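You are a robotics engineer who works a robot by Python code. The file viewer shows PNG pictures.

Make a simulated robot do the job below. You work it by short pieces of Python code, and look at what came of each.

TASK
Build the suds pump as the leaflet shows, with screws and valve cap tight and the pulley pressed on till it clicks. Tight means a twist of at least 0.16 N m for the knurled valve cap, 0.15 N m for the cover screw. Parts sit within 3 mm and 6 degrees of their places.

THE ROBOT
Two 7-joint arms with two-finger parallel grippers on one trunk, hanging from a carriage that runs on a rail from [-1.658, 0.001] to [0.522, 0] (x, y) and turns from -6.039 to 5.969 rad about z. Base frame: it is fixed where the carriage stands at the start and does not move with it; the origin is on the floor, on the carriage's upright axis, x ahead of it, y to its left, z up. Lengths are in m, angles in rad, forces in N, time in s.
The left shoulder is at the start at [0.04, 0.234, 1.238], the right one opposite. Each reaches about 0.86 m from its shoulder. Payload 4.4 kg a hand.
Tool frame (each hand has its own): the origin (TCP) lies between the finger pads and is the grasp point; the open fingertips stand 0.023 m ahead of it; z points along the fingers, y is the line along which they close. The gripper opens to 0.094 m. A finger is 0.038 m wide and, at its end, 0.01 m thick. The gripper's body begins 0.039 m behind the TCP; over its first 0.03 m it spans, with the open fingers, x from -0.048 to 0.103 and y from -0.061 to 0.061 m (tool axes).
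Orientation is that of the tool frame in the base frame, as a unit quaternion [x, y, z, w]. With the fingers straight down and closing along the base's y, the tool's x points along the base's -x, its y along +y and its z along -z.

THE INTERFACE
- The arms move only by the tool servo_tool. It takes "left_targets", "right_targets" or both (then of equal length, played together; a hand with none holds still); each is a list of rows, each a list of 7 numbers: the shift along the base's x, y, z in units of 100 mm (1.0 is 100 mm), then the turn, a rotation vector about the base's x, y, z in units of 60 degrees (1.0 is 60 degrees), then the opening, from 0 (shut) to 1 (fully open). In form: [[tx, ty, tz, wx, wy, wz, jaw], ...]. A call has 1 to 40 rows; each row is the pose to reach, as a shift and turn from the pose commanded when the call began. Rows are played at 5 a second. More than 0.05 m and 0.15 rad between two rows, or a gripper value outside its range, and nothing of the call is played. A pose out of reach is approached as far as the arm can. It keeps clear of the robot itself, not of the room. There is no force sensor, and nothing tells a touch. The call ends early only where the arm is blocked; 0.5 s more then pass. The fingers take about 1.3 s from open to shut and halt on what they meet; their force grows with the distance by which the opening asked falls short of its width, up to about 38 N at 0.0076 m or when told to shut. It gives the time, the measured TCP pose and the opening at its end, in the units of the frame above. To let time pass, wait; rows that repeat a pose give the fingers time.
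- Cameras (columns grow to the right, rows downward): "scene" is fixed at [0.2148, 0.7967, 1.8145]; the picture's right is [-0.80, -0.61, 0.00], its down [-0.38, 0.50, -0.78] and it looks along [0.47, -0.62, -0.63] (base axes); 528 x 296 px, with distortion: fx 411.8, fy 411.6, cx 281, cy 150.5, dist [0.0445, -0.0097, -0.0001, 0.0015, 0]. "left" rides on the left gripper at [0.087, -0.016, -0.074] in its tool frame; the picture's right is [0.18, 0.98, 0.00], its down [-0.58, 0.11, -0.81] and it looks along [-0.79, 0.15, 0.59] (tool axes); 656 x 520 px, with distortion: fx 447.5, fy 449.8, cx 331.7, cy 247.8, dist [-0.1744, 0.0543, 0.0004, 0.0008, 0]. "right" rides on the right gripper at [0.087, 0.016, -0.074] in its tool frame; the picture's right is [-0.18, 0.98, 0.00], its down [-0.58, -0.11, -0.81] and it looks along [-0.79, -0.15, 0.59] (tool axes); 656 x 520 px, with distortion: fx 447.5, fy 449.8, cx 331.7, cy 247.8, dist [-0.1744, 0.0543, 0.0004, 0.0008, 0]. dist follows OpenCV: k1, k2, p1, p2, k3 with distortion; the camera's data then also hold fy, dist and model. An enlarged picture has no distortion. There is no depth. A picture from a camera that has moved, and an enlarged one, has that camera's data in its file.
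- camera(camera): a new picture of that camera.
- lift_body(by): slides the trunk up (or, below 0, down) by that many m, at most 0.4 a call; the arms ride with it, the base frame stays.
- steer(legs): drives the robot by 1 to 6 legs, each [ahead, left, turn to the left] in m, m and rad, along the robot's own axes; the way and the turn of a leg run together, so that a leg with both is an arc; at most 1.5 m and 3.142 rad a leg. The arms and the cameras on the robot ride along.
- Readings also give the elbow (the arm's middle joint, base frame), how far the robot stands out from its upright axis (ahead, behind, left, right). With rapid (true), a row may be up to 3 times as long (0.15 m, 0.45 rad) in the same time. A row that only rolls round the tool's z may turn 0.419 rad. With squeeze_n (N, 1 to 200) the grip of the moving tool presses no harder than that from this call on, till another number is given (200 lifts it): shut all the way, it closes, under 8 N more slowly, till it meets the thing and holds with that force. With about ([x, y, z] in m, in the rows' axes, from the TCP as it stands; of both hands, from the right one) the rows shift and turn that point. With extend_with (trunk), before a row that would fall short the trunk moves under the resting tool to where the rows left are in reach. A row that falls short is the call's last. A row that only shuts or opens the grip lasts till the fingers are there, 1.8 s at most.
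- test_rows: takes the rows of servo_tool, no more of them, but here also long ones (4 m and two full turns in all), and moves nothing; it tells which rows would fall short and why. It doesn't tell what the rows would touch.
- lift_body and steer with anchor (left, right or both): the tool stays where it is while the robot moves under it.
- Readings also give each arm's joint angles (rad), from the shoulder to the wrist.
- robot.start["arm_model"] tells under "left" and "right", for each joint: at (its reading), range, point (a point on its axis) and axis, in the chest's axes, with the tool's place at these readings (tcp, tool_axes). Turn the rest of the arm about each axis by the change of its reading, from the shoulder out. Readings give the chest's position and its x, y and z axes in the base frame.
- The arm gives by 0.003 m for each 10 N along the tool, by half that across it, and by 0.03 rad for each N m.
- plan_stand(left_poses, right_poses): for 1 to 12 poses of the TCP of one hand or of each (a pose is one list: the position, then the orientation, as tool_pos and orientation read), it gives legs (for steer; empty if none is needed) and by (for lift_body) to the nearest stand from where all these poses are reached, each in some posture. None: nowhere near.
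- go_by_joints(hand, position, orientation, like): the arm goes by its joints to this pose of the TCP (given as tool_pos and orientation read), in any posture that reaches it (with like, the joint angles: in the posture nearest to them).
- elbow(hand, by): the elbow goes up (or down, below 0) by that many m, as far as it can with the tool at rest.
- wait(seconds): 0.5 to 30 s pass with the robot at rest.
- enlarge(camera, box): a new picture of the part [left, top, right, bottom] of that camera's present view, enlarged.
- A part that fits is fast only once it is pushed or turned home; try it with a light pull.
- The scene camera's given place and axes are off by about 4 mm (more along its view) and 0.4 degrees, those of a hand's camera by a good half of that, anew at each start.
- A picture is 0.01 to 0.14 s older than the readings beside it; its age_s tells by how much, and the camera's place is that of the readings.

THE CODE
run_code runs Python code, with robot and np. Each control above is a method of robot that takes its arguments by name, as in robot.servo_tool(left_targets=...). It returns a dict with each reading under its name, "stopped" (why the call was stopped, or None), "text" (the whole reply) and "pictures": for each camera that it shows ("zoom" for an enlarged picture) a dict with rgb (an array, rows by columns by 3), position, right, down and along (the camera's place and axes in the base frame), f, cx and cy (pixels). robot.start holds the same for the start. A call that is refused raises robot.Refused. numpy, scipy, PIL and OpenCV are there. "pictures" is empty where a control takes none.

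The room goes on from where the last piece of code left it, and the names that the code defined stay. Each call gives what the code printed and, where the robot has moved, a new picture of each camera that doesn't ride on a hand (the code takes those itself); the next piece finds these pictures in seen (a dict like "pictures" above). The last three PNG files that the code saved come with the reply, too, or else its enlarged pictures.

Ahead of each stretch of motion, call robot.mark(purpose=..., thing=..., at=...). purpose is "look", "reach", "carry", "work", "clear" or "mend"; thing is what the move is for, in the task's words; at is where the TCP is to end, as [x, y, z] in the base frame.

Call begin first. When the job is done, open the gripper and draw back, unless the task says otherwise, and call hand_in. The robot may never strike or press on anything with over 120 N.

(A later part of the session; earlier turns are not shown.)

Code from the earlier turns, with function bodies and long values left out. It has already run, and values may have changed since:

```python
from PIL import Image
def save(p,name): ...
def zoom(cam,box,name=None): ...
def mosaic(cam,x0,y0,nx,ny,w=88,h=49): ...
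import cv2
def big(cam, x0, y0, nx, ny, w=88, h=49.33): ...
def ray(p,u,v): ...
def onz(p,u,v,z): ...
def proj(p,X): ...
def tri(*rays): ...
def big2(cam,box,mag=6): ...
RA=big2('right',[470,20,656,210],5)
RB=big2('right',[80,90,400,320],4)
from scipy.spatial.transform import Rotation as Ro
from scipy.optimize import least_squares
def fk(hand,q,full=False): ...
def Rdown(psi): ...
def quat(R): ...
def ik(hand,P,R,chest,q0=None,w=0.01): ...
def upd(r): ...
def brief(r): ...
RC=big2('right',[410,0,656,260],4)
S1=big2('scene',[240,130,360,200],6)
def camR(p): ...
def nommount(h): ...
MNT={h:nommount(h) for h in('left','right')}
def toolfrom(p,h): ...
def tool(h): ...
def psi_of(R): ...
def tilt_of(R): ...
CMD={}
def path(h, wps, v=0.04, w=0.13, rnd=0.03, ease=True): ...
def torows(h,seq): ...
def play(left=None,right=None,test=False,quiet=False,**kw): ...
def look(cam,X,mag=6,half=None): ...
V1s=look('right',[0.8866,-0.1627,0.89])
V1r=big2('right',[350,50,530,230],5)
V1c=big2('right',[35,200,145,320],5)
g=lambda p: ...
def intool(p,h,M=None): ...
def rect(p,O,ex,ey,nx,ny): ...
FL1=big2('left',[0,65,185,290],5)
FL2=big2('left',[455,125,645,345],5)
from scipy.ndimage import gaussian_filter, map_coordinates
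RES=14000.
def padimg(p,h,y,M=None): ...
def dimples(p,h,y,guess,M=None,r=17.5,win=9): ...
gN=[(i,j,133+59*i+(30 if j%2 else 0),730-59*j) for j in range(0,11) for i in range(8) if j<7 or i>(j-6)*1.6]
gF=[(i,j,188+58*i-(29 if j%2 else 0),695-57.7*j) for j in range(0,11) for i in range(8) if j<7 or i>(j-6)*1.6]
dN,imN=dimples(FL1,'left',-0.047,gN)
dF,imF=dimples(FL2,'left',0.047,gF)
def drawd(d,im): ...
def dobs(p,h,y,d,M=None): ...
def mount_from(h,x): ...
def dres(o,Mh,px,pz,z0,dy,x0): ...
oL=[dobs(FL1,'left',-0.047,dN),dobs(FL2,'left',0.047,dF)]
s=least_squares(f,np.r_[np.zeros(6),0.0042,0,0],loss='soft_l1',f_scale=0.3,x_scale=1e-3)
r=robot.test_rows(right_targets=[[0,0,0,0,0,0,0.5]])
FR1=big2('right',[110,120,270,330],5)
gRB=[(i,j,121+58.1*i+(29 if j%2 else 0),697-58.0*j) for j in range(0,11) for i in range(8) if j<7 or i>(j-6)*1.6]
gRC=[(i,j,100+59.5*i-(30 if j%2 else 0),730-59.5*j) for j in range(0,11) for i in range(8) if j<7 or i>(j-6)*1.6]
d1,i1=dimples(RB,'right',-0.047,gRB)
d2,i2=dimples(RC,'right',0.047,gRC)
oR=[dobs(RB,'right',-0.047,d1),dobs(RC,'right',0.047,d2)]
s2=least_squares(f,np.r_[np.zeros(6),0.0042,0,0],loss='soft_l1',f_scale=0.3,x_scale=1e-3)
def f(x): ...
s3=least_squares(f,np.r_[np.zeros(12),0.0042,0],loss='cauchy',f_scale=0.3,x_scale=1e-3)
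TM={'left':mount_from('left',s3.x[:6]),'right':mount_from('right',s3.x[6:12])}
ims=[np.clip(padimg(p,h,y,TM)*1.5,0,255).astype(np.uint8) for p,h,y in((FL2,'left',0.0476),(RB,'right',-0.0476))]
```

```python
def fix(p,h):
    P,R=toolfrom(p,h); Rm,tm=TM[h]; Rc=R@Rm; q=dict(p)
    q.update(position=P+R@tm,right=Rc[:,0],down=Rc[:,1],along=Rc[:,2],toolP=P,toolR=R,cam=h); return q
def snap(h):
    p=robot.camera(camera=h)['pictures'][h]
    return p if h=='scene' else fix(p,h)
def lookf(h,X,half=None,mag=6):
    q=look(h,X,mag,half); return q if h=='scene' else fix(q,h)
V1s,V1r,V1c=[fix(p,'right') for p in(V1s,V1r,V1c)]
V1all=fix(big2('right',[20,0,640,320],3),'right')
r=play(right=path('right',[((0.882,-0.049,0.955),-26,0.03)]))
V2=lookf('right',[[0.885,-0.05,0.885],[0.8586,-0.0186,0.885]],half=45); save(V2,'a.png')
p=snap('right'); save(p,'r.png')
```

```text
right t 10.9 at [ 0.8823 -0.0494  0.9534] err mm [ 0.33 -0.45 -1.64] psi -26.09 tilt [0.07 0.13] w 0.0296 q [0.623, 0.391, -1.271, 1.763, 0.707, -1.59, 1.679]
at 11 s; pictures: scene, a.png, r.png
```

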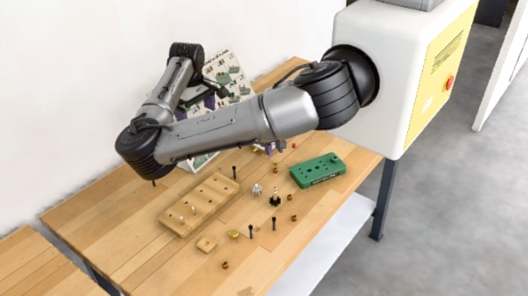

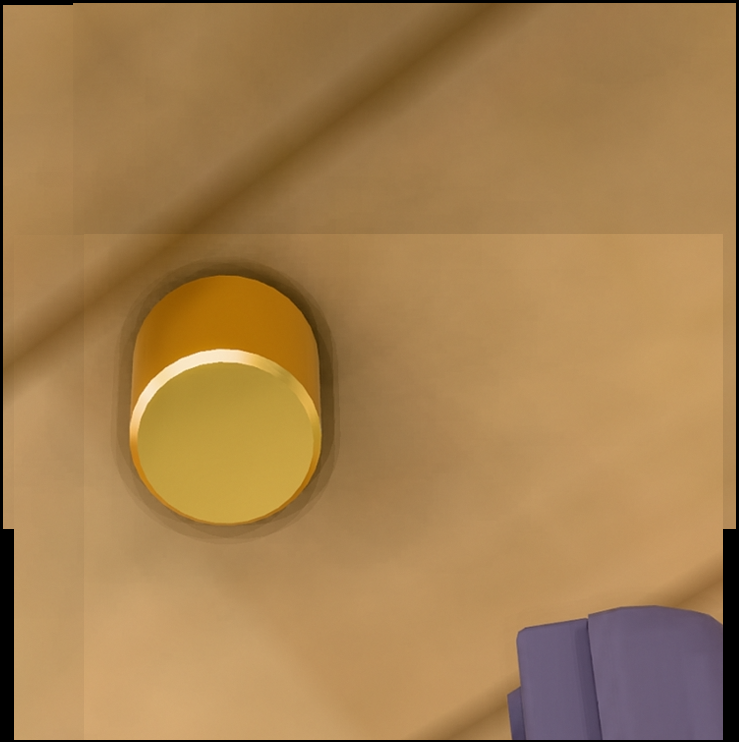

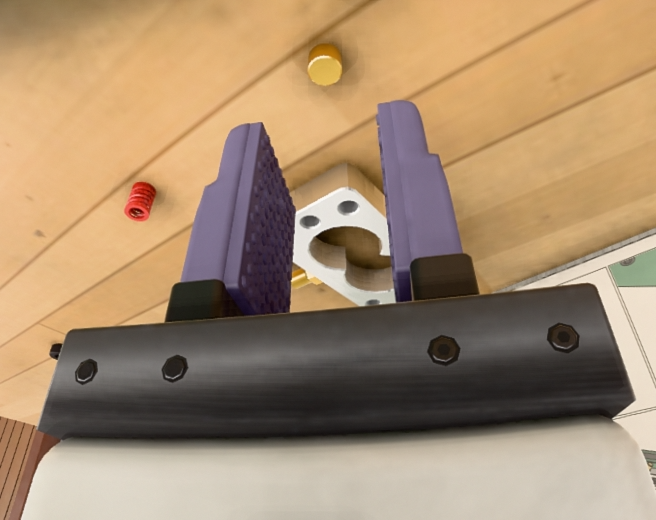

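```python
def grads(p):
    if '_g' not in p:
        im=np.log(p['rgb'].astype(np.float32)+12); im=cv2.GaussianBlur(im,(0,0),1.0)
        p['_g']=(cv2.Sobel(im,cv2.CV_32F,1,0,ksize=3)/8,cv2.Sobel(im,cv2.CV_32F,0,1,ksize=3)/8)
    return p['_g']
def samp(p,uv,n):
    gx,gy=grads(p); sh=uv.shape[:-1]; u=uv[...,0].reshape(-1,1).astype(np.float32); v=uv[...,1].reshape(-1,1).astype(np.float32)
    out=[]
    nn=np.broadcast_to(n,uv.shape).reshape(-1,2)
    for k in range(0,len(u),30000):
        a=cv2.remap(gx,u[k:k+30000],v[k:k+30000],cv2.INTER_LINEAR)[:,0]; b=cv2.remap(gy,u[k:k+30000],v[k:k+30000],cv2.INTER_LINEAR)[:,0]
        out.append(np.linalg.norm(a*nn[k:k+30000,:1]+b*nn[k:k+30000,1:],axis=1))
    return np.concatenate(out).reshape(sh)
def hidden(p,X,w):
    # True where the fingers or gripper body hide world points X
    if w is None or 'toolP' not in p: return np.zeros(len(X),bool)
    Xt=(X-p['toolP'])@p['toolR']; c=TM[p['cam']][1]; hid=np.zeros(len(X),bool)
    boxes=[([-.0195,w/2-.0003,-.04],[.0195,w/2+.0105,.0238]),([-.0195,-w/2-.0105,-.04],[.0195,-w/2+.0003,.0238]),([-.0195,w/2,-.04],[.0195,w/2+.016,.008]),([-.0195,-w/2-.016,-.04],[.0195,-w/2,.008]),([-.026,-.065,-.07],[.026,.065,-.036])]
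    d=Xt-c
    for lo,hi in boxes:
        t1=(np.array(lo)-c)/d; t2=(np.array(hi)-c)/d
        a=np.minimum(t1,t2).max(1); b=np.maximum(t1,t2).min(1); hid|=(a<b)&(a<0.995)
    return hid
def cpts(p,c,r,arc='all',n=72):
    az=np.arctan2(*(np.array(p['position'])[:2]-c[:2])[::-1])
    if arc=='all': th=np.linspace(-180,180,n,endpoint=False)
    elif arc=='near': th=np.linspace(-80,80,n//2)
    elif arc=='far': th=np.linspace(100,260,n//2)
    else: th=np.linspace(arc[0],arc[1],max(6,int(n*(arc[1]-arc[0])/360)))
    th=az+np.radians(th); e=np.stack([np.cos(th),np.sin(th),0*th],1); t=np.stack([-np.sin(th),np.cos(th),0*th],1)
    return c+r*e,e,t
def imnormal(p,X,t):
    uv=np.atleast_2d(proj(p,X)); d=np.atleast_2d(proj(p,X+t*1e-5))-uv; d/=np.linalg.norm(d,axis=1,keepdims=True); return uv,np.stack([d[:,1],-d[:,0]],1)
def edges(p,uv,nrm,win):
    s=np.arange(-win,win+.01,0.25); g=samp(p,uv[:,None]+s[None,:,None]*nrm[:,None],nrm[:,None])
    k=(g*np.exp(-0.5*(s/win)**2)).argmax(1); ok=(k>0)&(k<len(s)-1); k=np.clip(k,1,len(s)-2); i=np.arange(len(k))
    a,b,c=g[i,k-1],g[i,k],g[i,k+1]; off=s[k]+0.25*np.clip(0.5*(a-c)/np.minimum(a-2*b+c,-1e-9),-2,2)
    return uv+off[:,None]*nrm,np.where(ok,b,0)
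def fitcirc(p,c,r,arc='all',tol=0.002,rtol=0.0006,w=None,show=True):
    c=np.array(c,float); X,e,t=cpts(p,c,r,arc); vis=~hidden(p,X,w); e,t=e[vis],t[vis]
    uv,nrm=imnormal(p,c+r*e,t); sc=p['f']/np.linalg.norm(c-p['position']); st=1.0/sc
    best=(-1,)
    for lvl,(T_,R_,ST) in enumerate([(tol,rtol,max(st*1.5,tol/22)),(max(st*1.5,tol/22),min(rtol,max(st*1.5,tol/22)),st*0.5)]):
        ds=np.arange(-T_,T_+1e-9,ST); DX,DY=[a.ravel() for a in np.meshgrid(ds,ds)]; best=(-1,)
        for rr in (r+np.arange(-R_,R_+1e-9,ST) if R_>0 else [r]):
            X=(c+np.stack([DX,DY,0*DX],1))[:,None]+rr*e[None]
            s=np.sqrt(samp(p,proj(p,X.reshape(-1,3)).reshape(len(DX),-1,2),nrm[None])).mean(1); k=s.argmax()
            if s[k]>best[0]: best=(s[k],c+[DX[k],DY[k],0],rr)
        _,c,r=best
    for it in range(2):
        uv,nrm=imnormal(p,c+r*e,t); E,g=edges(p,uv,nrm,2.0); wt=np.sqrt(np.minimum(g/np.percentile(g,60),1))
        def f(x): return np.r_[((proj(p,c+[x[0],x[1],0]+(r+x[2])*e)-E)*nrm).sum(1)*wt,x[2]*(1e6 if rtol==0 else 0)]
        s=least_squares(f,np.zeros(3),loss='cauchy',f_scale=0.4,x_scale=1e-4); c=c+[s.x[0],s.x[1],0]; r+=s.x[2]
    p.setdefault('_ov',[]).append(proj(p,c+r*e))
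    return c,r,float(np.median(np.abs(s.fun)))
def ov(p,name=None,gain=1.0,clear=True,crop=None):
    im=np.clip(p['rgb']*gain,0,255).astype(np.uint8).copy()
    for pts in p.get('_ov',[]):
        for u,v in np.atleast_2d(pts): cv2.circle(im,(int(u*16),int(v*16)),12,(0,255,255),-1,cv2.LINE_AA,4)
    if crop and p.get('_ov'):
        a=np.vstack(p['_ov']); x0,y0=np.maximum(a.min(0)-crop,0).astype(int); x1,y1=(a.max(0)+crop).astype(int); im=im[y0:y1,x0:x1]
    if clear: p['_ov']=[]
    if name: Image.fromarray(im).save(name)
    return im
def tile(ims,name):
    H=max(i.shape[0] for i in ims); Image.fromarray(np.hstack([np.pad(i,((0,H-i.shape[0]),(0,4),(0,0))) for i in ims])).save(name)
V2s=lookf('right',[0.8866,-0.1627,0.89]); V2r=fix(big2('right',[280,150,400,310],6),'right')
c=onz(V2,225,441,0.887); print('piston top',fitcirc(V2,c,0.0054,tol=0.0005)); print('piston chamfer',fitcirc(V2,c-[0,0,0.0005],0.0059,arc='near',tol=0.0003,rtol=0.0002))
print('piston bottom',fitcirc(V2,c-[0,0,0.0095],0.0059,arc='near',tol=0.0015,rtol=0.0003))
a=ov(V2,crop=30)
c=onz(V1s,290,241,0.895); print(fitcirc(V1s,c,0.006,tol=0.0005),fitcirc(V1s,c,0.004,tol=0.0005)); b=ov(V1s,crop=100)
print(fitcirc(V2s,c,0.006,tol=0.004),fitcirc(V2s,c,0.004,tol=0.004)); d=ov(V2s,crop=120)
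tile([a,b,d],'a.png'); save(V2r,'b.png')
```

```text
piston top (array([ 0.8779, -0.0488,  0.887 ]), np.float64(0.006046580602893217), 0.24992612650363136)
piston chamfer (array([ 0.8781, -0.049 ,  0.8865]), np.float64(0.006071999595412126), 0.11349871971355444)
piston bottom (array([ 0.8784, -0.0491,  0.8775]), np.float64(0.006059281674921131), 0.25188080561247705)
(array([ 0.8787, -0.1629,  0.895 ]), np.float64(0.005944155737225591), 0.11953524127552256) (array([ 0.8787, -0.1629,  0.895 ]), np.float64(0.003948561218056991), 0.13454883248949573)
(array([ 0.8783, -0.1596,  0.895 ]), np.float64(0.005878648553642139), 0.10467053325868399) (array([ 0.8783, -0.1597,  0.895 ]), np.float64(0.003899151342926716), 0.13869380415333474)
at 11 s; pictures: a.png, b.png
```

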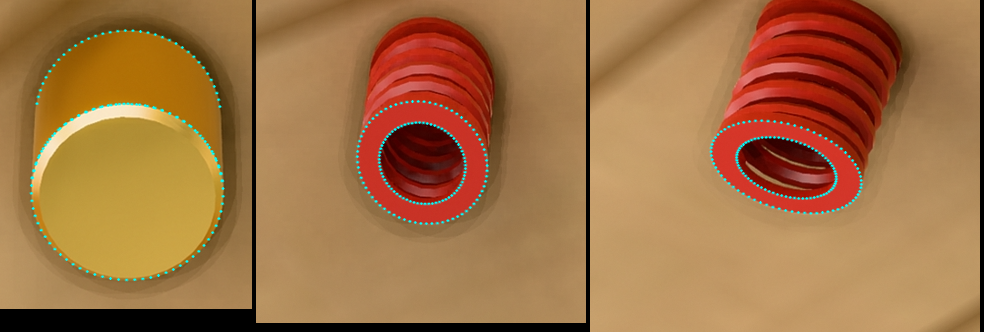

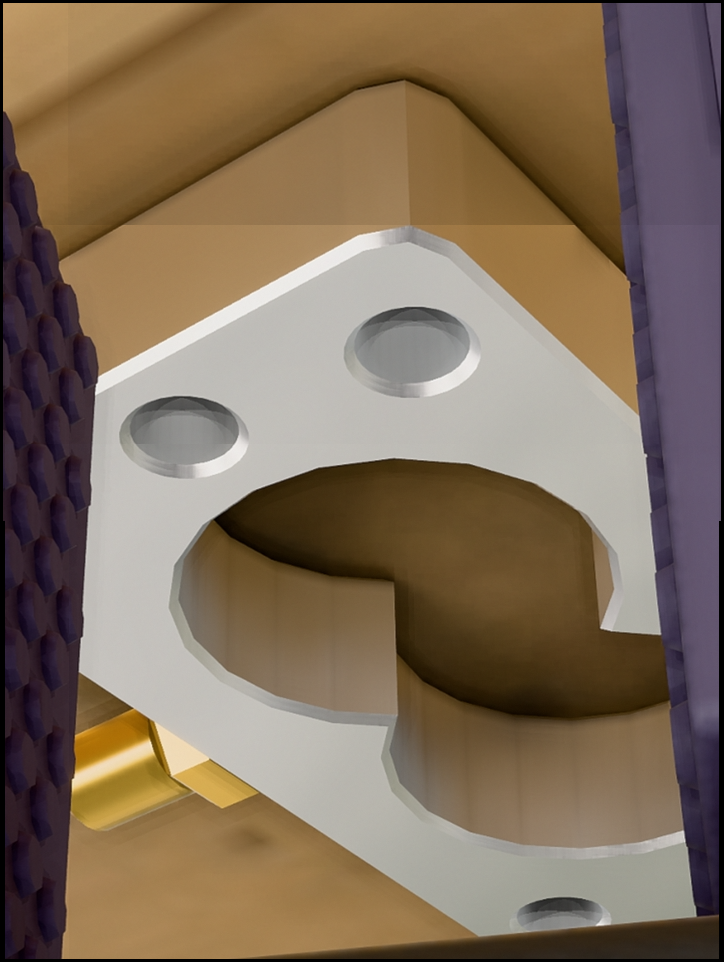

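```python
def scanz(p,c,r,z0,z1,arc='near',w=None,top=3):
    zs=np.arange(z0,z1,0.00002); out=[]
    for z in zs:
        X,e,t=cpts(p,np.array([c[0],c[1],z]),r,arc); vis=~hidden(p,X,w)
        if vis.sum()<3: out.append(0); continue
        uv,n=imnormal(p,X[vis],t[vis]); out.append(np.sqrt(samp(p,uv,n)).mean())
    out=np.array(out); pk=[i for i in range(1,len(out)-1) if out[i]>=out[i-1] and out[i]>out[i+1]]; pk=sorted(pk,key=lambda i:-out[i])[:top]
    return [(round(float(zs[i]),5),round(float(out[i]),3)) for i in pk]
def rescale(p,c,r,rtrue): o=np.array(p['position']); return o+(c-o)*rtrue/r
c,r,_=fitcirc(V1s,[0.8787,-0.1629,0.895],0.006,tol=0.0005); c=rescale(V1s,c,r,0.006); print(c,scanz(V1s,c,0.006,c[2]-0.02,c[2]-0.013,(-60,60)))
c,r,_=fitcirc(V2s,[0.8783,-0.1596,0.895],0.006,tol=0.0005); c=rescale(V2s,c,r,0.006); print(c)
c,r,_=fitcirc(V2,[0.8781,-0.049,0.887],0.00555,tol=0.0003,rtol=0.0001); print(c,r,scanz(V2,c,0.00607,0.875,0.888,(-70,70)))
# ring holes in both views
RH={}
for nm,p,pix in(('v1',V1r,{'d':(205,373),'p2':(357,302),'c':(545,260),'a':(345,779)}),('v2',V2r,{'p2':(184,437),'c':(413,353)})):
    for k,uv in pix.items():
        c,r,e=fitcirc(p,onz(p,*uv,0.892),0.0052,tol=0.001,w=0.0544 if nm=='v1' else 0.0296); print(nm,k,c,r,e); RH[nm,k]=c
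tile([ov(V1r),ov(V2r)],'a.png')
for k in('p2','c'): print(tri(*[(p['position'],(RH[n,k]-p['position'])/np.linalg.norm(RH[n,k]-p['position'])) for n,p in(('v1',V1r),('v2',V2r))]))
```

```text
[ 0.8796 -0.1635  0.893 ] [(0.87801, 0.64), (0.87901, 0.451), (0.87329, 0.119)]
[ 0.8797 -0.163   0.8923]
[ 0.8782 -0.049   0.887 ] 0.005553861611821622 [(0.8864, 0.701), (0.87786, 0.495), (0.87558, 0.266)]
v1 d [ 0.9388 -0.1206  0.892 ] 0.004481392566409383 0.27033988999503483
v1 p2 [ 0.9352 -0.1003  0.892 ] 0.004462825895473513 0.1656143539919615
v1 c [ 0.9385 -0.0801  0.892 ] 0.005378385889953819 0.11257361713757606
v1 a [ 1.02   -0.1186  0.892 ] 0.004364879182402596 0.1593834069380104
v2 p2 [ 0.9358 -0.1013  0.892 ] 0.005170342072345896 0.13131354703260487
v2 c [ 0.9383 -0.0808  0.892 ] 0.0052745047531994995 0.15889310304251464
(array([ 0.9344, -0.1002,  0.8933]), [0.13, 0.13])
(array([ 0.9375, -0.0802,  0.893 ]), [0.15, 0.15])
at 11 s; pictures: a.png
```

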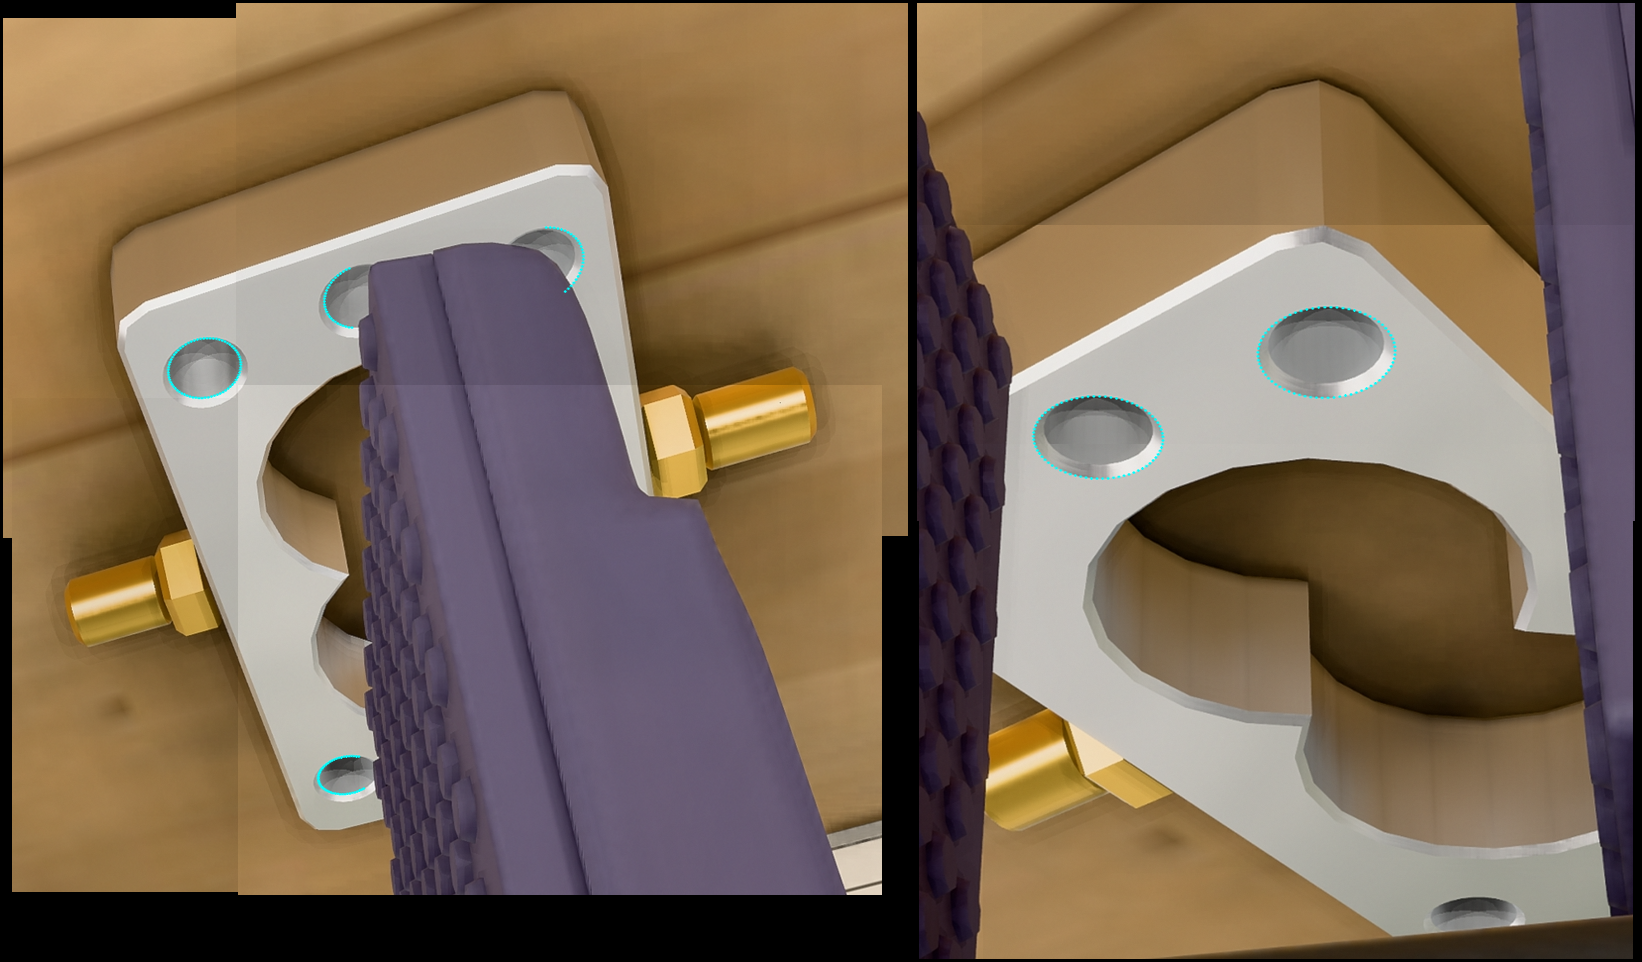

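```python
def rel(h,p,target): return CMD[h][0]+(np.array(target)-p['toolP'])
def totool(p,X): return (np.array(X)-p['toolP'])@p['toolR']
tg=rel('right',V2,[0.8778,-0.0488,0.9055])
r=play(right=path('right',[(tg+[0,0,0.02],None,0.028),(tg,None,0.028)],v=0.025))
V3=lookf('right',[0.8778,-0.0488,0.884]); w=r['right_gripper_width']
c,rr,e=fitcirc(V3,[0.8778,-0.0488,0.8878],0.0055,tol=0.002,rtol=0.0002,w=w); c=rescale(V3,c,rr,0.0055); print(c,rr,e,totool(V3,c)*1000)
print(scanz(V3,c,0.006,c[2]-0.011,c[2],(-50,50),w=w))
V3s=lookf('right',[0.8797,-0.163,0.89])
SC=lookf('scene',[0.8847,-0.0495,0.887])
tile([ov(V3),SC['rgb']],'a.png'); save(snap('right'),'r.png')
```

```text
right t 12.5 at [ 0.8774 -0.048   0.9071] err mm [-0.07  0.31 -0.06] psi -26.16 tilt [-0.06  0.05] w 0.0283 q [0.59, 0.37, -1.318, 1.649, 0.667, -1.482, 1.656]
[ 0.8776 -0.0488  0.8899] 0.005623730640210905 0.2331622431346927 [-0.5151 -0.5991 17.2098]
[(0.88934, 0.561), (0.88086, 0.511), (0.87944, 0.22)]
at 13 s; pictures: scene, a.png, r.png
```

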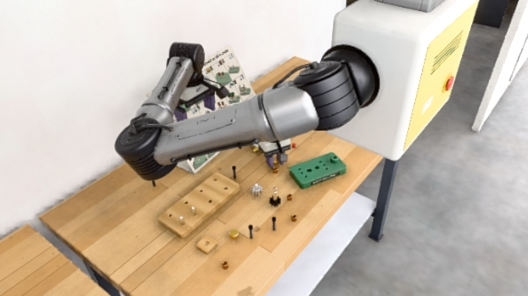

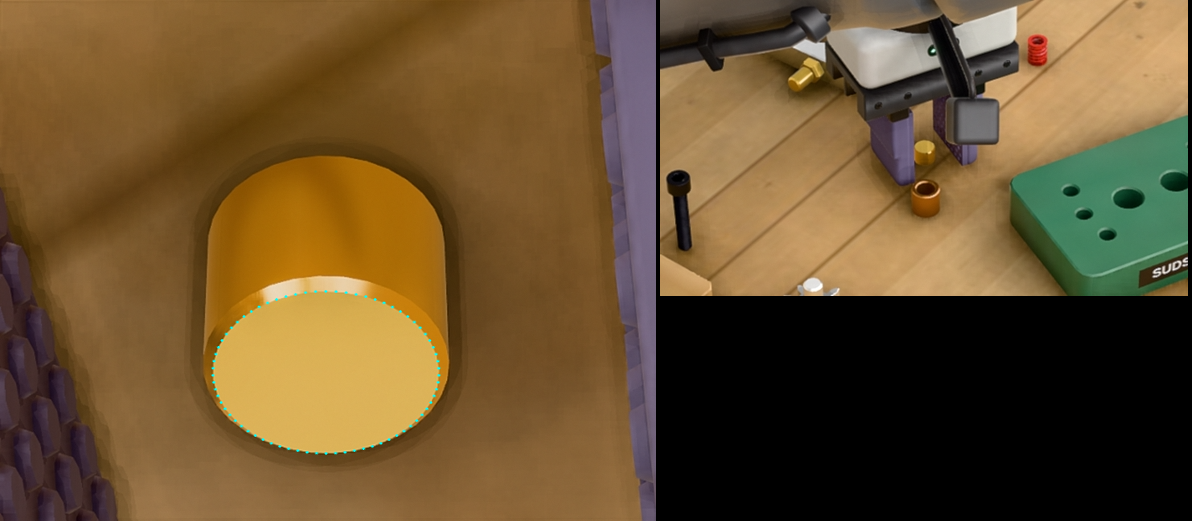

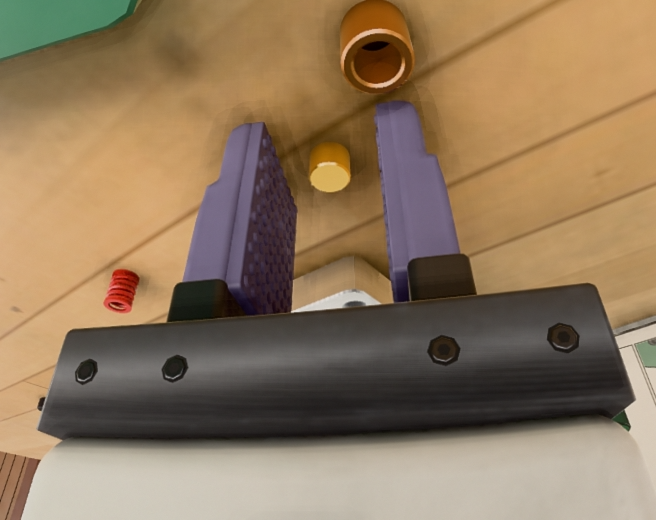

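```python
V3b=fix(big2('right',[330,0,425,100],6),'right')
def grip(h,width,n=None,rows=1):
    kw={} if n is None else dict(squeeze_n=n)
    return play(**{h:[(CMD[h][0],CMD[h][1],min(1,width/0.094))]*rows},**kw)
r=grip('right',0,12)
V4=lookf('right',[0.8778,-0.0488,0.884]); w=r['right_gripper_width']
c,rr,e=fitcirc(V4,[0.8776,-0.0488,0.8899],0.0055,tol=0.002,rtol=0.0002,w=w); print(rr,e,totool(V4,c)*1000,totool(V4,rescale(V4,c,rr,0.0055))*1000)
for z in(0.917,0.92,0.923): print(onz(S1,567,164,z))
tile([ov(V4),V3b['rgb']],'a.png')
```

```text
right t 14.3 at [ 0.8775 -0.0479  0.9071] err mm [ 0.05  0.43 -0.06] psi -26.15 tilt [-0.06  0.06] w 0.0108 q [0.59, 0.37, -1.318, 1.649, 0.667, -1.482, 1.656]
0.0054819283989304465 0.1615895818549139 [-0.3783  0.0126 17.1771] [-0.6749 -0.0411 17.4791]
[ 0.7172 -0.1633  0.917 ]
[ 0.7155 -0.1601  0.92  ]
[ 0.7138 -0.1569  0.923 ]
at 14 s; pictures: scene, a.png
```

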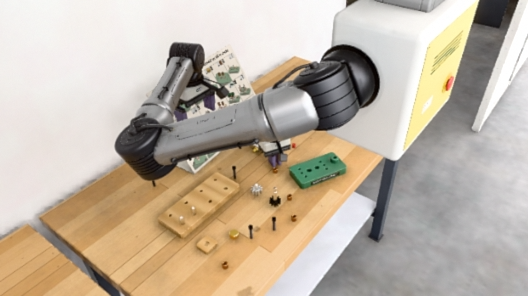

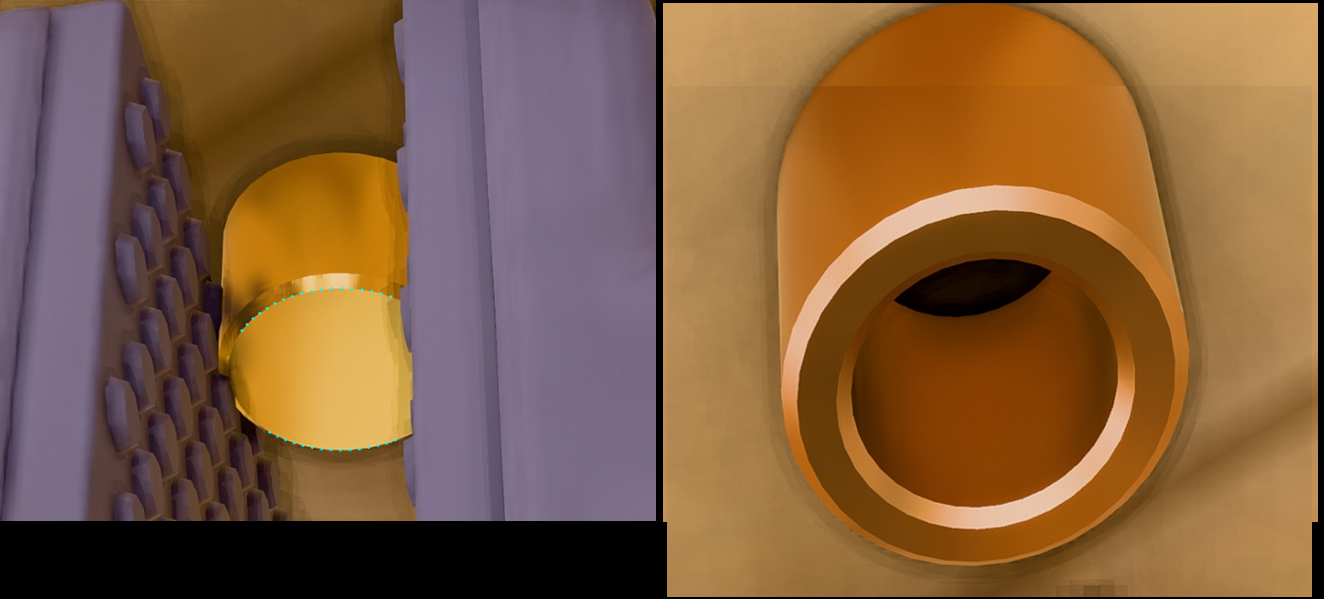

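```python
robot.mark(purpose='carry',thing='valve piston',at=[0.707,-0.157,0.946])
P0=CMD['right'][0]
r=play(right=path('right',[(P0+[0,0,0.06],None,None),((0.715,-0.153,0.985),None,None),((0.707,-0.157,0.975),None,None)]))
p=snap('right'); save(p,'r.png')
V5=fix(big2('right',[260,0,656,160],6),'right'); save(V5,'a.png')
```

```text
right t 16.4 at [ 0.7068 -0.156   0.9723] err mm [-0.22  1.   -2.7 ] psi -26.19 tilt [-0.06  0.02] w 0.0108 q [0.375, 0.787, -1.377, 2.318, 0.508, -1.595, 1.885]
at 16 s; pictures: scene, r.png
```

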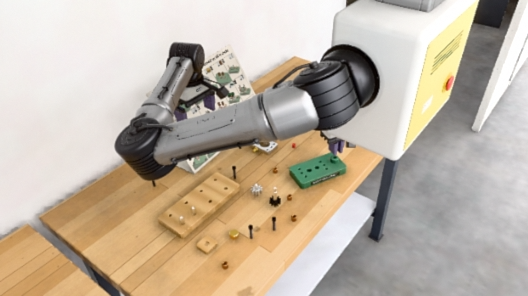

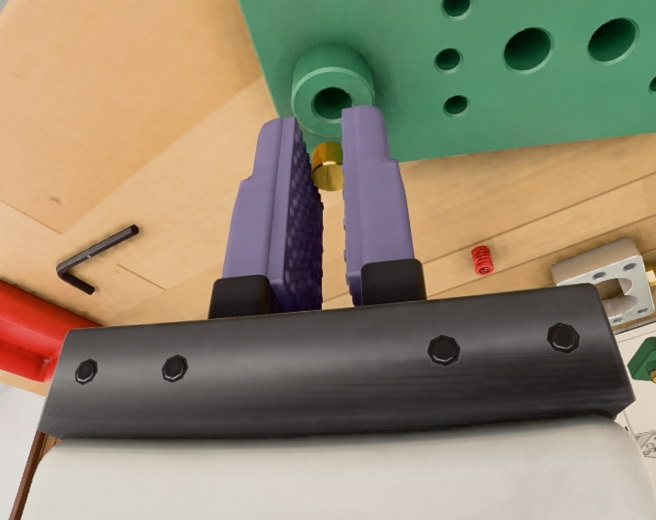

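```python
print(V5['rgb'].shape)
raw=snap('right'); ZB=0.905; B5={}
for k,uv,r0 in(('s3',(456,6),0.005),('p2',(448,60),0.005),('s4',(456,105),0.005),('h2',(528,50),0.009),('h1',(612,41),0.009)):
    c,rr,e=fitcirc(V5,onz(raw,*uv,ZB),r0,tol=0.001,rtol=0.0005); B5[k]=c; print(k,c,round(rr*1000,2),e)
c,rr,e=fitcirc(V5,onz(raw,332,104,0.921),0.0072,tol=0.001,rtol=0.0005,w=0.0108); print(c,rr,e)
c,rr,e=fitcirc(V5,onz(raw,332,104,0.921),0.0135,tol=0.001,rtol=0.0008,w=0.0108); print(c,rr,e)
im=ov(V5,gain=1.3); Image.fromarray(im[:,:1300]).save('a.png'); Image.fromarray(im[:,1200:]).save('b.png')
```

```text
(1021, 2363, 3)
s3 [ 0.7075 -0.1065  0.905 ] 4.29 0.08862638316905967
p2 [ 0.725  -0.1181  0.905 ] 5.25 0.11508660083547648
s4 [ 0.7438 -0.124   0.905 ] 4.29 0.1468715259039828
h2 [ 0.7365 -0.0927  0.905 ] 8.24 0.23199977787134451
h1 [ 0.7505 -0.0649  0.905 ] 9.22 0.2539065406476332
[ 0.707  -0.1559  0.921 ] 0.007193590206836858 0.3087080887112532
[ 0.7066 -0.1552  0.921 ] 0.01408416572291665 0.2030041450066482
at 16 s; pictures: a.png, b.png
```

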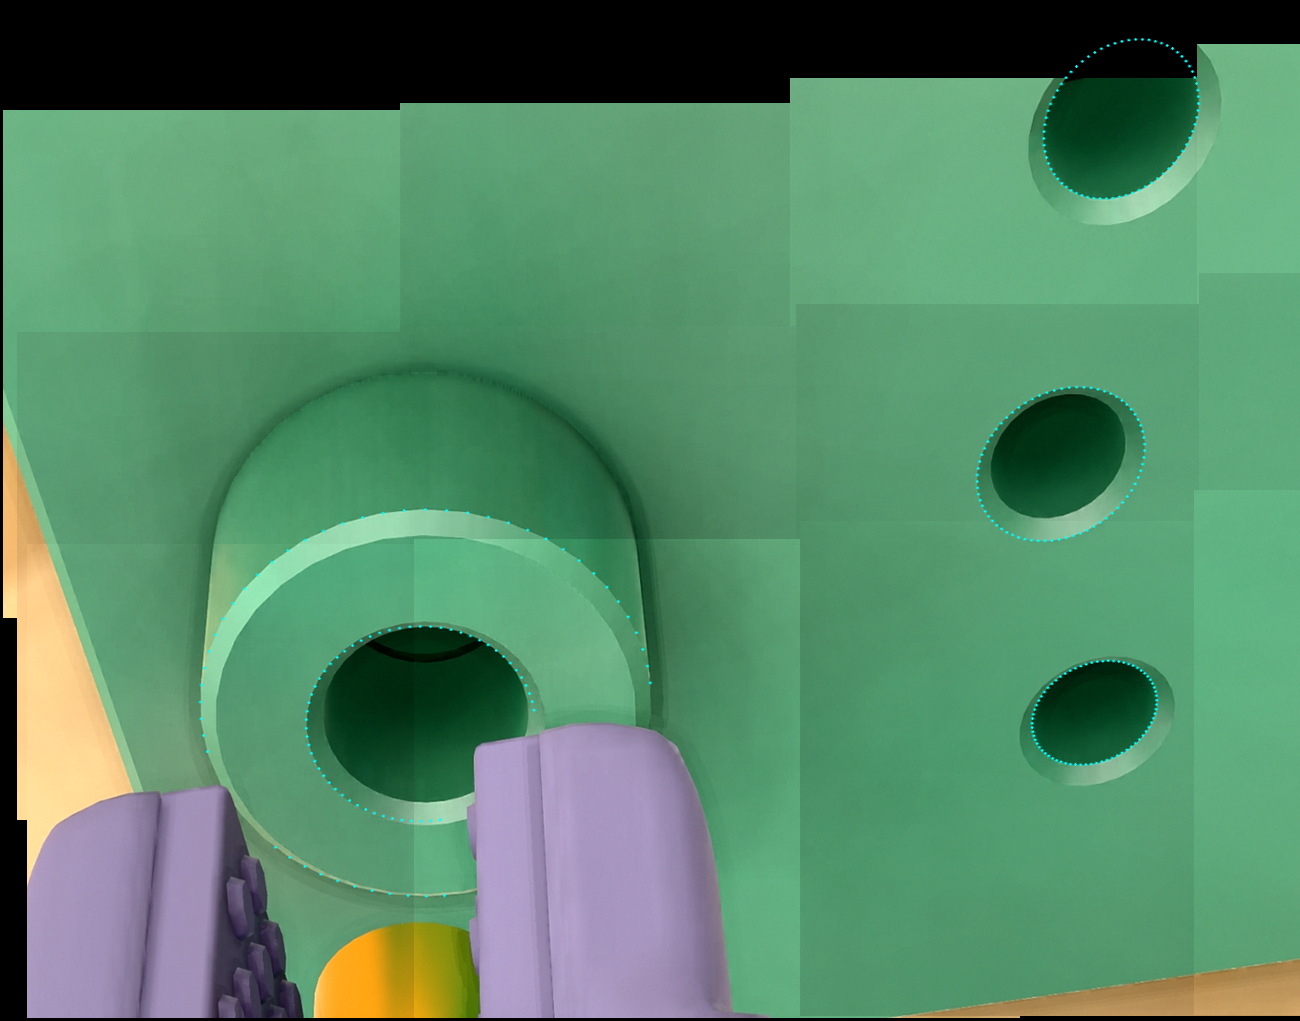

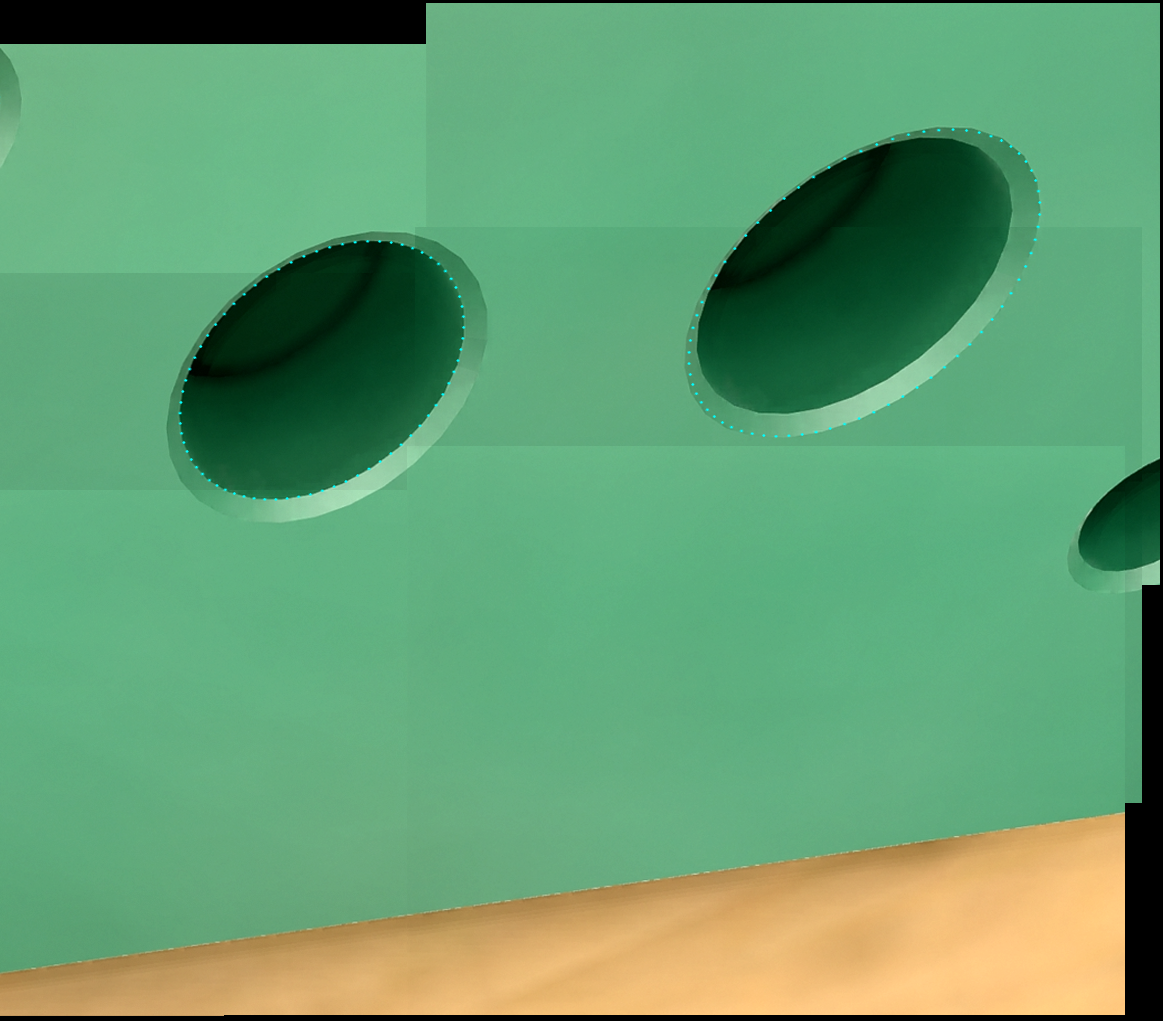

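```python
B5={}
for k,uv,r0 in(('s3',(456,6),0.0043),('p2',(448,60),0.0043),('s4',(456,105),0.0043),('h2',(528,50),0.0083),('h1',(612,41),0.0083)):
    c,rr,e=fitcirc(V5,onz(raw,*uv,ZB-0.001),r0,tol=0.001,rtol=0.00015); B5[k]=c; print(k,c,round(rr*1000,3),e)
u=B5['p2']-B5['h1']; u/=np.linalg.norm(u); v=np.array([-u[1],u[0],0]); O=(B5['h1']+B5['h2'])/2
print(np.degrees(np.arctan2(u[1],u[0])),O)
for k,c in B5.items(): print(k,round((c-O)@u*1000,3),round((c-O)@v*1000,3))
c,rr,e=fitcirc(V5,[0.7068,-0.1555,0.920],0.0063,tol=0.001,rtol=0.00015,w=0.0108); print('bore',c,rr,(c-O)@u,(c-O)@v)
print(scanz(V5,c,0.014,0.9,0.922,(-60,60),top=4))
c2,rr,e=fitcirc(V5,[0.7068,-0.1555,0.920],0.014,tol=0.001,rtol=0.0002,w=0.0108); print('boss',c2,rr)
print('bush hole depth',scanz(V5,B5['h2'],0.0083,0.885,0.897,(150,210),top=3)); print('bore depth',scanz(V5,c,0.0063,0.89,0.905,(160,200),top=3))
V5['_ov']=[]
# bush size
cb,rr,e=fitcirc(V3b,onz(V3b,322,387,0.894),0.0073,tol=0.0005,rtol=0.0003); print(cb,rr,e); print(fitcirc(V3b,cb,0.0059,tol=0.0002,rtol=0.0002)); print(fitcirc(V3b,cb-[0,0,.0006],0.0053,tol=0.0002,rtol=0.0002));print(fitcirc(V3b,cb-[0,0,.0007],0.008,arc='near',tol=0.0002,rtol=0.0002))
print(scanz(V3b,cb,0.0053,0.875,0.885,(160,200)),scanz(V3b,cb,0.008,0.875,0.885,(25,70)))
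ov(V3b,'a.png')
```

```text
s3 [ 0.708  -0.1066  0.904 ] 4.318 0.07286111811469438
p2 [ 0.725  -0.1181  0.904 ] 4.217 0.17089463119129353
s4 [ 0.7445 -0.1241  0.904 ] 4.316 0.1556305371955688
h2 [ 0.7372 -0.0926  0.904 ] 8.303 0.22342196476982648
h1 [ 0.7504 -0.065   0.904 ] 8.295 0.17941677106121554
-115.62423825655931 [ 0.7438 -0.0788  0.904 ]
s3 40.508 -20.257
p2 43.543 -0.007
s4 40.529 20.257
h2 15.286 0.007
h1 -15.286 -0.007
bore [ 0.7072 -0.1556  0.92  ] 0.006463491918937106 0.08508299110762374 0.00017915845266368823
[(0.91964, 0.435), (0.9043, 0.212), (0.90502, 0.195), (0.90396, 0.191)]
boss [ 0.7072 -0.1556  0.92  ] 0.014196927919609133
bush hole depth [(0.88934, 0.223), (0.88922, 0.222), (0.88964, 0.217)]
bore depth [(0.90112, 0.489), (0.90102, 0.488), (0.90092, 0.481)]
[ 0.8525 -0.017   0.894 ] 0.0074327821200610295 0.1951175103947824
(array([ 0.8525, -0.017 ,  0.894 ]), np.float64(0.005890049634669686), 0.1435061979405737)
(array([ 0.8525, -0.017 ,  0.8934]), np.float64(0.005260412854505331), 0.19185152982622378)
(array([ 0.8525, -0.017 ,  0.8933]), np.float64(0.008061529953949913), 0.2344878652927034)
[(0.8786, 0.817), (0.8751, 0.328), (0.8771, 0.292)] [(0.87856, 0.411), (0.87696, 0.198), (0.877, 0.198)]
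at 16 s; pictures: a.png
```

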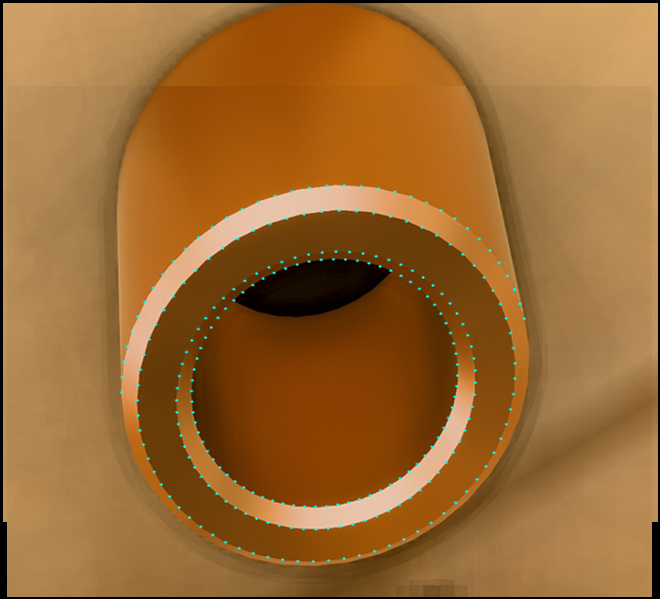

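```python
def Rz(a): return Ro.from_euler('z',a).as_matrix()
def mpts(p,circ,pose,w,occ=None):
    Xs,Ts,ids=[],[],[]; R=Rz(pose[3])
    H,W=p['rgb'].shape[:2]
    for n,(u,v,h,r,arc) in enumerate(circ):
        c=pose[:3]+R@np.array([u,v,h])/1000; X,e,t=cpts(p,c,r/1000,arc,n=int(np.clip(r*9,48,120)))
        uv=proj(p,X); ok=(uv[:,0]>6)&(uv[:,0]<W-6)&(uv[:,1]>6)&(uv[:,1]<H-6)&~hidden(p,X,w)
        if occ is not None: ok&=~occ(p,X)
        ii=np.clip(uv.astype(int),0,[W-1,H-1]); ok&=p['rgb'][ii[:,1],ii[:,0]].sum(1)>0
        Xs.append((X[ok]-pose[:3])@R);Ts.append(t[ok]@R); ids+= [n]*int(ok.sum())
    return np.vstack(Xs),np.vstack(Ts),np.array(ids)
def fitmodel(ps,circ,pose,w=None,tol=0.002,yaw=True,tilt=False,occ=None,fixz=False,wins=(5,3,2,1.5),verbose=True):
    # pose=[x,y,z,yaw]; ps: picture or list of pictures from one stand-still
    ps=ps if isinstance(ps,list) else [ps]; pose=np.array(pose,float); Rt=np.eye(3)
    D=[(p,)+mpts(p,circ,pose,w,occ) for p in ps]; D=[d for d in D if len(d[1])>3]
    def W(Xl,pose,Rt): return pose[:3]+Xl@(Rt@Rz(pose[3])).T
    if tol>0:
        o=np.array(ps[0]['position']); cen=np.vstack([W(d[1],pose,Rt) for d in D]).mean(0); ray_=(cen-o)/np.linalg.norm(cen-o)
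        st=max(tol/14,0.00007); best=(-1,None)
        N=[imnormal(p,W(X,pose,Rt),T@Rz(pose[3]).T)[1] for p,X,T,_ in D]
        ds=np.arange(-tol,tol+1e-9,st); G=np.array([[a,b,0] for a in ds for b in ds])
        for dz in([0] if fixz else np.arange(-0.003,0.0031,0.001)):
            sc=0
            for (p,X,T,_),n in zip(D,N):
                k=slice(None,None,max(1,len(X)//150)); Y=W(X[k],pose,Rt)[None]+G[:,None]+ray_*dz
                sc=sc+np.sqrt(samp(p,proj(p,Y.reshape(-1,3)).reshape(len(G),-1,2),n[k][None])).sum(1)
            if sc.max()>best[0]: best=(sc.max(),G[sc.argmax()]+ray_*dz)
        pose[:3]+=best[1]
    for win in wins:
        D=[(p,)+mpts(p,circ,pose,w,occ) for p in ps]; D=[d for d in D if len(d[1])>3]; E=[]
        for p,X,T,ids in D:
            uv,n=imnormal(p,W(X,pose,Rt),T@Rz(pose[3]).T); e,g=edges(p,uv,n,win); E.append((e,n,np.sqrt(np.minimum(g/max(np.percentile(g,60),1e-6),1))))
        def upd_(x): return pose+x[:4],Ro.from_rotvec([x[4],x[5],0]).as_matrix()@Rt
        def f(x):
            ps_,R_=upd_(x)
            return np.concatenate([((proj(d[0],W(d[1],ps_,R_))-e)*n).sum(1)*wt for d,(e,n,wt) in zip(D,E)]+[[x[3]*(0 if yaw else 1e6),x[4]*(0 if tilt else 1e6),x[5]*(0 if tilt else 1e6),x[2]*(1e7 if fixz else 0)]])
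        s=least_squares(f,np.zeros(6),loss='cauchy',f_scale=0.2*win,x_scale=[1e-4]*3+[1e-3]*3); pose,Rt=upd_(s.x)
    for p,X,T,ids in D: p.setdefault('_ov',[]).append(proj(p,W(X,pose,Rt)))
    if verbose: print('fit',np.round(pose[:3]*1000,2),'yaw %.2f'%np.degrees(pose[3]),'res %.2f'%np.median(np.abs(s.fun)),'n',len(s.fun),*( ['tilt',np.round(np.degrees(Rt[:2,2]),2)] if tilt else []))
    return pose
def bpt(pose,u,v,h=0): return pose[:3]+Rz(pose[3])@np.array([u,v,h])/1000
C_SCR=[(a,b,-1,4.265,'all') for a in(-40,40) for b in(-20,20)]; C_PIN=[(a,0,-1,4.165,'all') for a in(-43,43)]; C_BSH=[(a,0,-1,8.19,'all') for a in(-15.1,15.1)]
C_BOSS=[(84,0,15,6.38,'all'),(84,0,15,14.0,'near')]
o=V5['position']; O2=o+(O-o)/1.0129+[0,0,0.001]
BP=fitmodel(V5,C_SCR+C_PIN+C_BSH,[*O2,np.radians(-115.62)],w=0.0108,tol=0.001,tilt=True)
BP=fitmodel(V5,C_SCR+C_PIN+C_BSH,BP,w=0.0108,tol=0)
print(scanz(V5,bpt(BP,84,0),0.00638,0.918,0.925,'all',w=0.0108), scanz(V5,bpt(BP,84,0),0.014,0.918,0.925,(-70,70),w=0.0108),BP[2])
BP=fitmodel(V5,C_SCR+C_PIN+C_BSH+C_BOSS,BP,w=0.0108,tol=0); print(bpt(BP,84,0,16), totool(V5,bpt(BP,84,0,16))*1000)
V5['_ov']=[]
```

```text
fit [742.37 -79.11 906.85] yaw -115.66 res 0.17 n 303 tilt [0.07 0.03]
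fit [742.41 -79.11 906.8 ] yaw -115.63 res 0.19 n 303
[(0.92186, 0.699), (0.92418, 0.203), (0.9226, 0.171)] [(0.9219, 0.418), (0.92458, 0.179), (0.91874, 0.091)] 0.9067970051387079
fit [742.42 -79.11 906.79] yaw -115.60 res 0.23 n 407
[ 0.7061 -0.1549  0.9228] [ 1.0386  0.7326 49.5162]
at 16 s; pictures: none, as the robot has not moved
```

```python
def aim(h,p,X,inhand,psi=None):
    # commanded TCP so that the tool point inhand (mm) comes to X (in picture p's coordinates)
    R=p['toolR'] if psi is None else Rdown(psi)
    return rel(h,p,np.array(X)-R@np.array(inhand)/1000)
def shots(h,pts,mag=6):
    raw=snap(h); W,H=656,520; out=[]; todo=[X for X in pts if 0<proj(raw,X)[0]<W and -10<proj(raw,X)[1]<H]
    for X in todo:
        uv=proj(raw,X); w,hh=W/mag,H/mag
        x=float(np.clip(uv[0]-w/2,0,W-w-1e-3)); y=float(np.clip(uv[1]-hh/2,0,H-hh-1e-3))
        out.append(fix(zoom(h,[x,y,x+w,y+hh]),h))
    return out
tg=aim('right',V5,bpt(BP,84,0,16+3),[-0.5,0,28.3])
r=play(right=path('right',[(tg,None,None)],v=0.015))
ps=shots('right',[bpt(BP,84,0,12),bpt(BP,42,-10),bpt(BP,42,10),bpt(BP,15,0),bpt(BP,-15,0)])
BP=fitmodel(ps,C_SCR+C_PIN+C_BSH+C_BOSS,BP,w=0.0108,tol=0.003); print(totool(ps[0],bpt(BP,84,0,16))*1000)
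q=lookf('right',bpt(BP,84,0,20)); 
SC=lookf('scene',bpt(BP,84,0,20))
tile([ov(ps[0]),q['rgb'],SC['rgb']],'a.png')
```

```text
right t 17.4 at [ 0.7067 -0.1544  0.9564] err mm [ 0.76  1.27 -0.36] psi -26.05 tilt [-0.16 -0.02] w 0.0108 q [0.36, 0.775, -1.386, 2.271, 0.487, -1.56, 1.871]
fit [742.8  -79.28 906.89] yaw -115.47 res 0.22 n 441
[-0.392  -0.6014 33.5348]
at 17 s; pictures: scene, a.png
```

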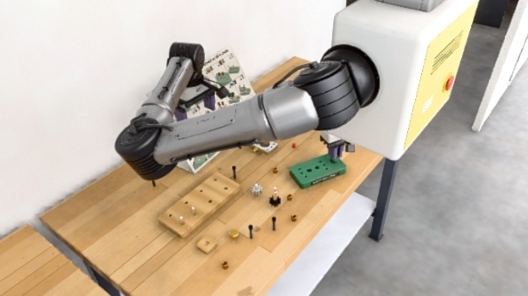

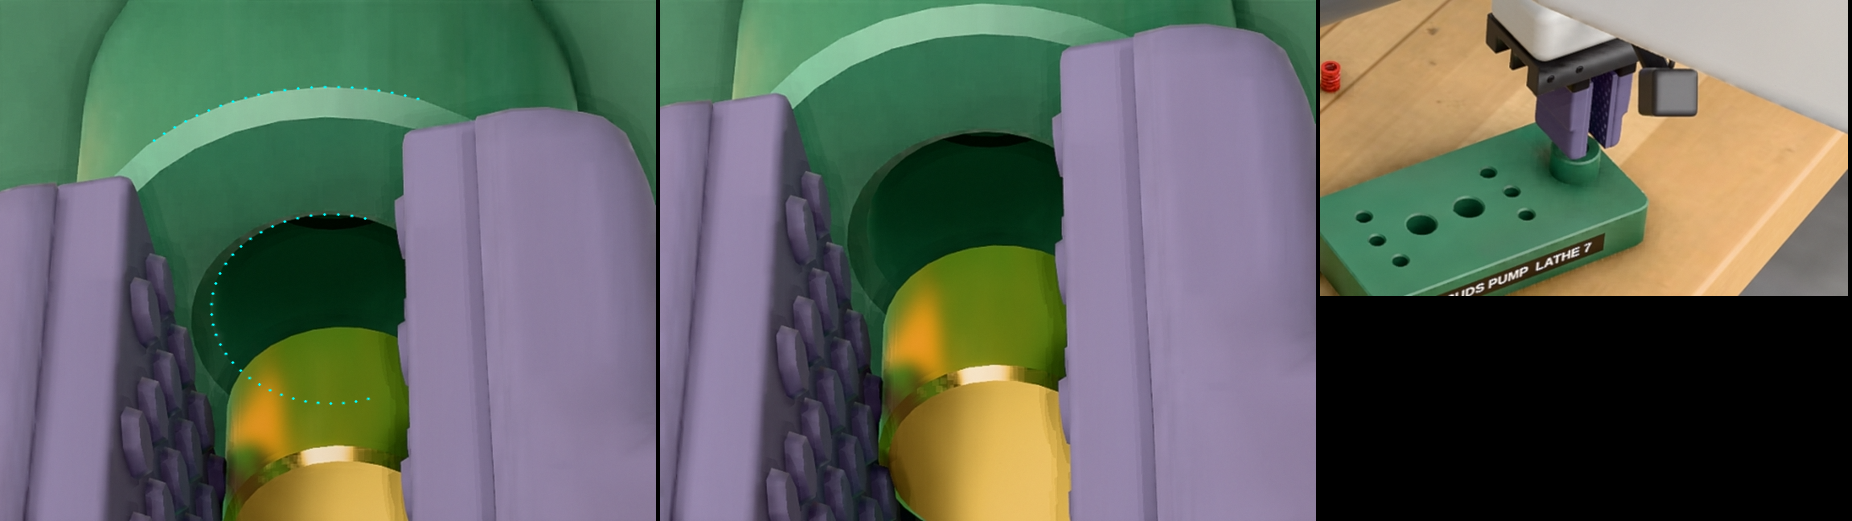

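```python
def basefit(h,w,pts,circ,tol=0.003,**kw):
    global BP
    ps=shots(h,[bpt(BP,*a) for a in pts]); BP=fitmodel(ps,circ,BP,w=w,tol=tol,**kw); return ps
PB=[(84,0,12),(42,-10),(42,10),(15,0),(-15,0)]; CB=C_SCR+C_PIN+C_BSH+C_BOSS
tg=aim('right',ps[0],bpt(BP,84,0,16),[-0.5,0,27.5])
r=play(right=path('right',[(tg+[0,0,0.002],None,None),(tg,None,None)],v=0.003))
ps=basefit('right',0.0108,PB,CB); print(totool(ps[0],bpt(BP,84,0,16))*1000)
q=lookf('right',bpt(BP,84,0,18)); 
c,rr,e=fitcirc(q,q['toolP']+q['toolR']@[-0.0004,0,0.0172],0.00548,tol=0.001,rtol=0.0001,w=0.0108); print(rr,totool(q,c)*1000)
tile([ov(ps[0]),ov(q)],'a.png')
```

```text
right t 18.2 at [ 0.7066 -0.1551  0.9497] err mm [ 1.04  1.   -1.09] psi -26.08 tilt [-0.06 -0.04] w 0.0108 q [0.353, 0.773, -1.389, 2.257, 0.478, -1.546, 1.868]
fit [742.89 -79.   906.09] yaw -115.53 res 0.20 n 407
[ 0.0377  0.3871 27.5683]
0.0054872735949754396 [-0.4349 -0.0318 17.2   ]
at 18 s; pictures: scene, a.png
```

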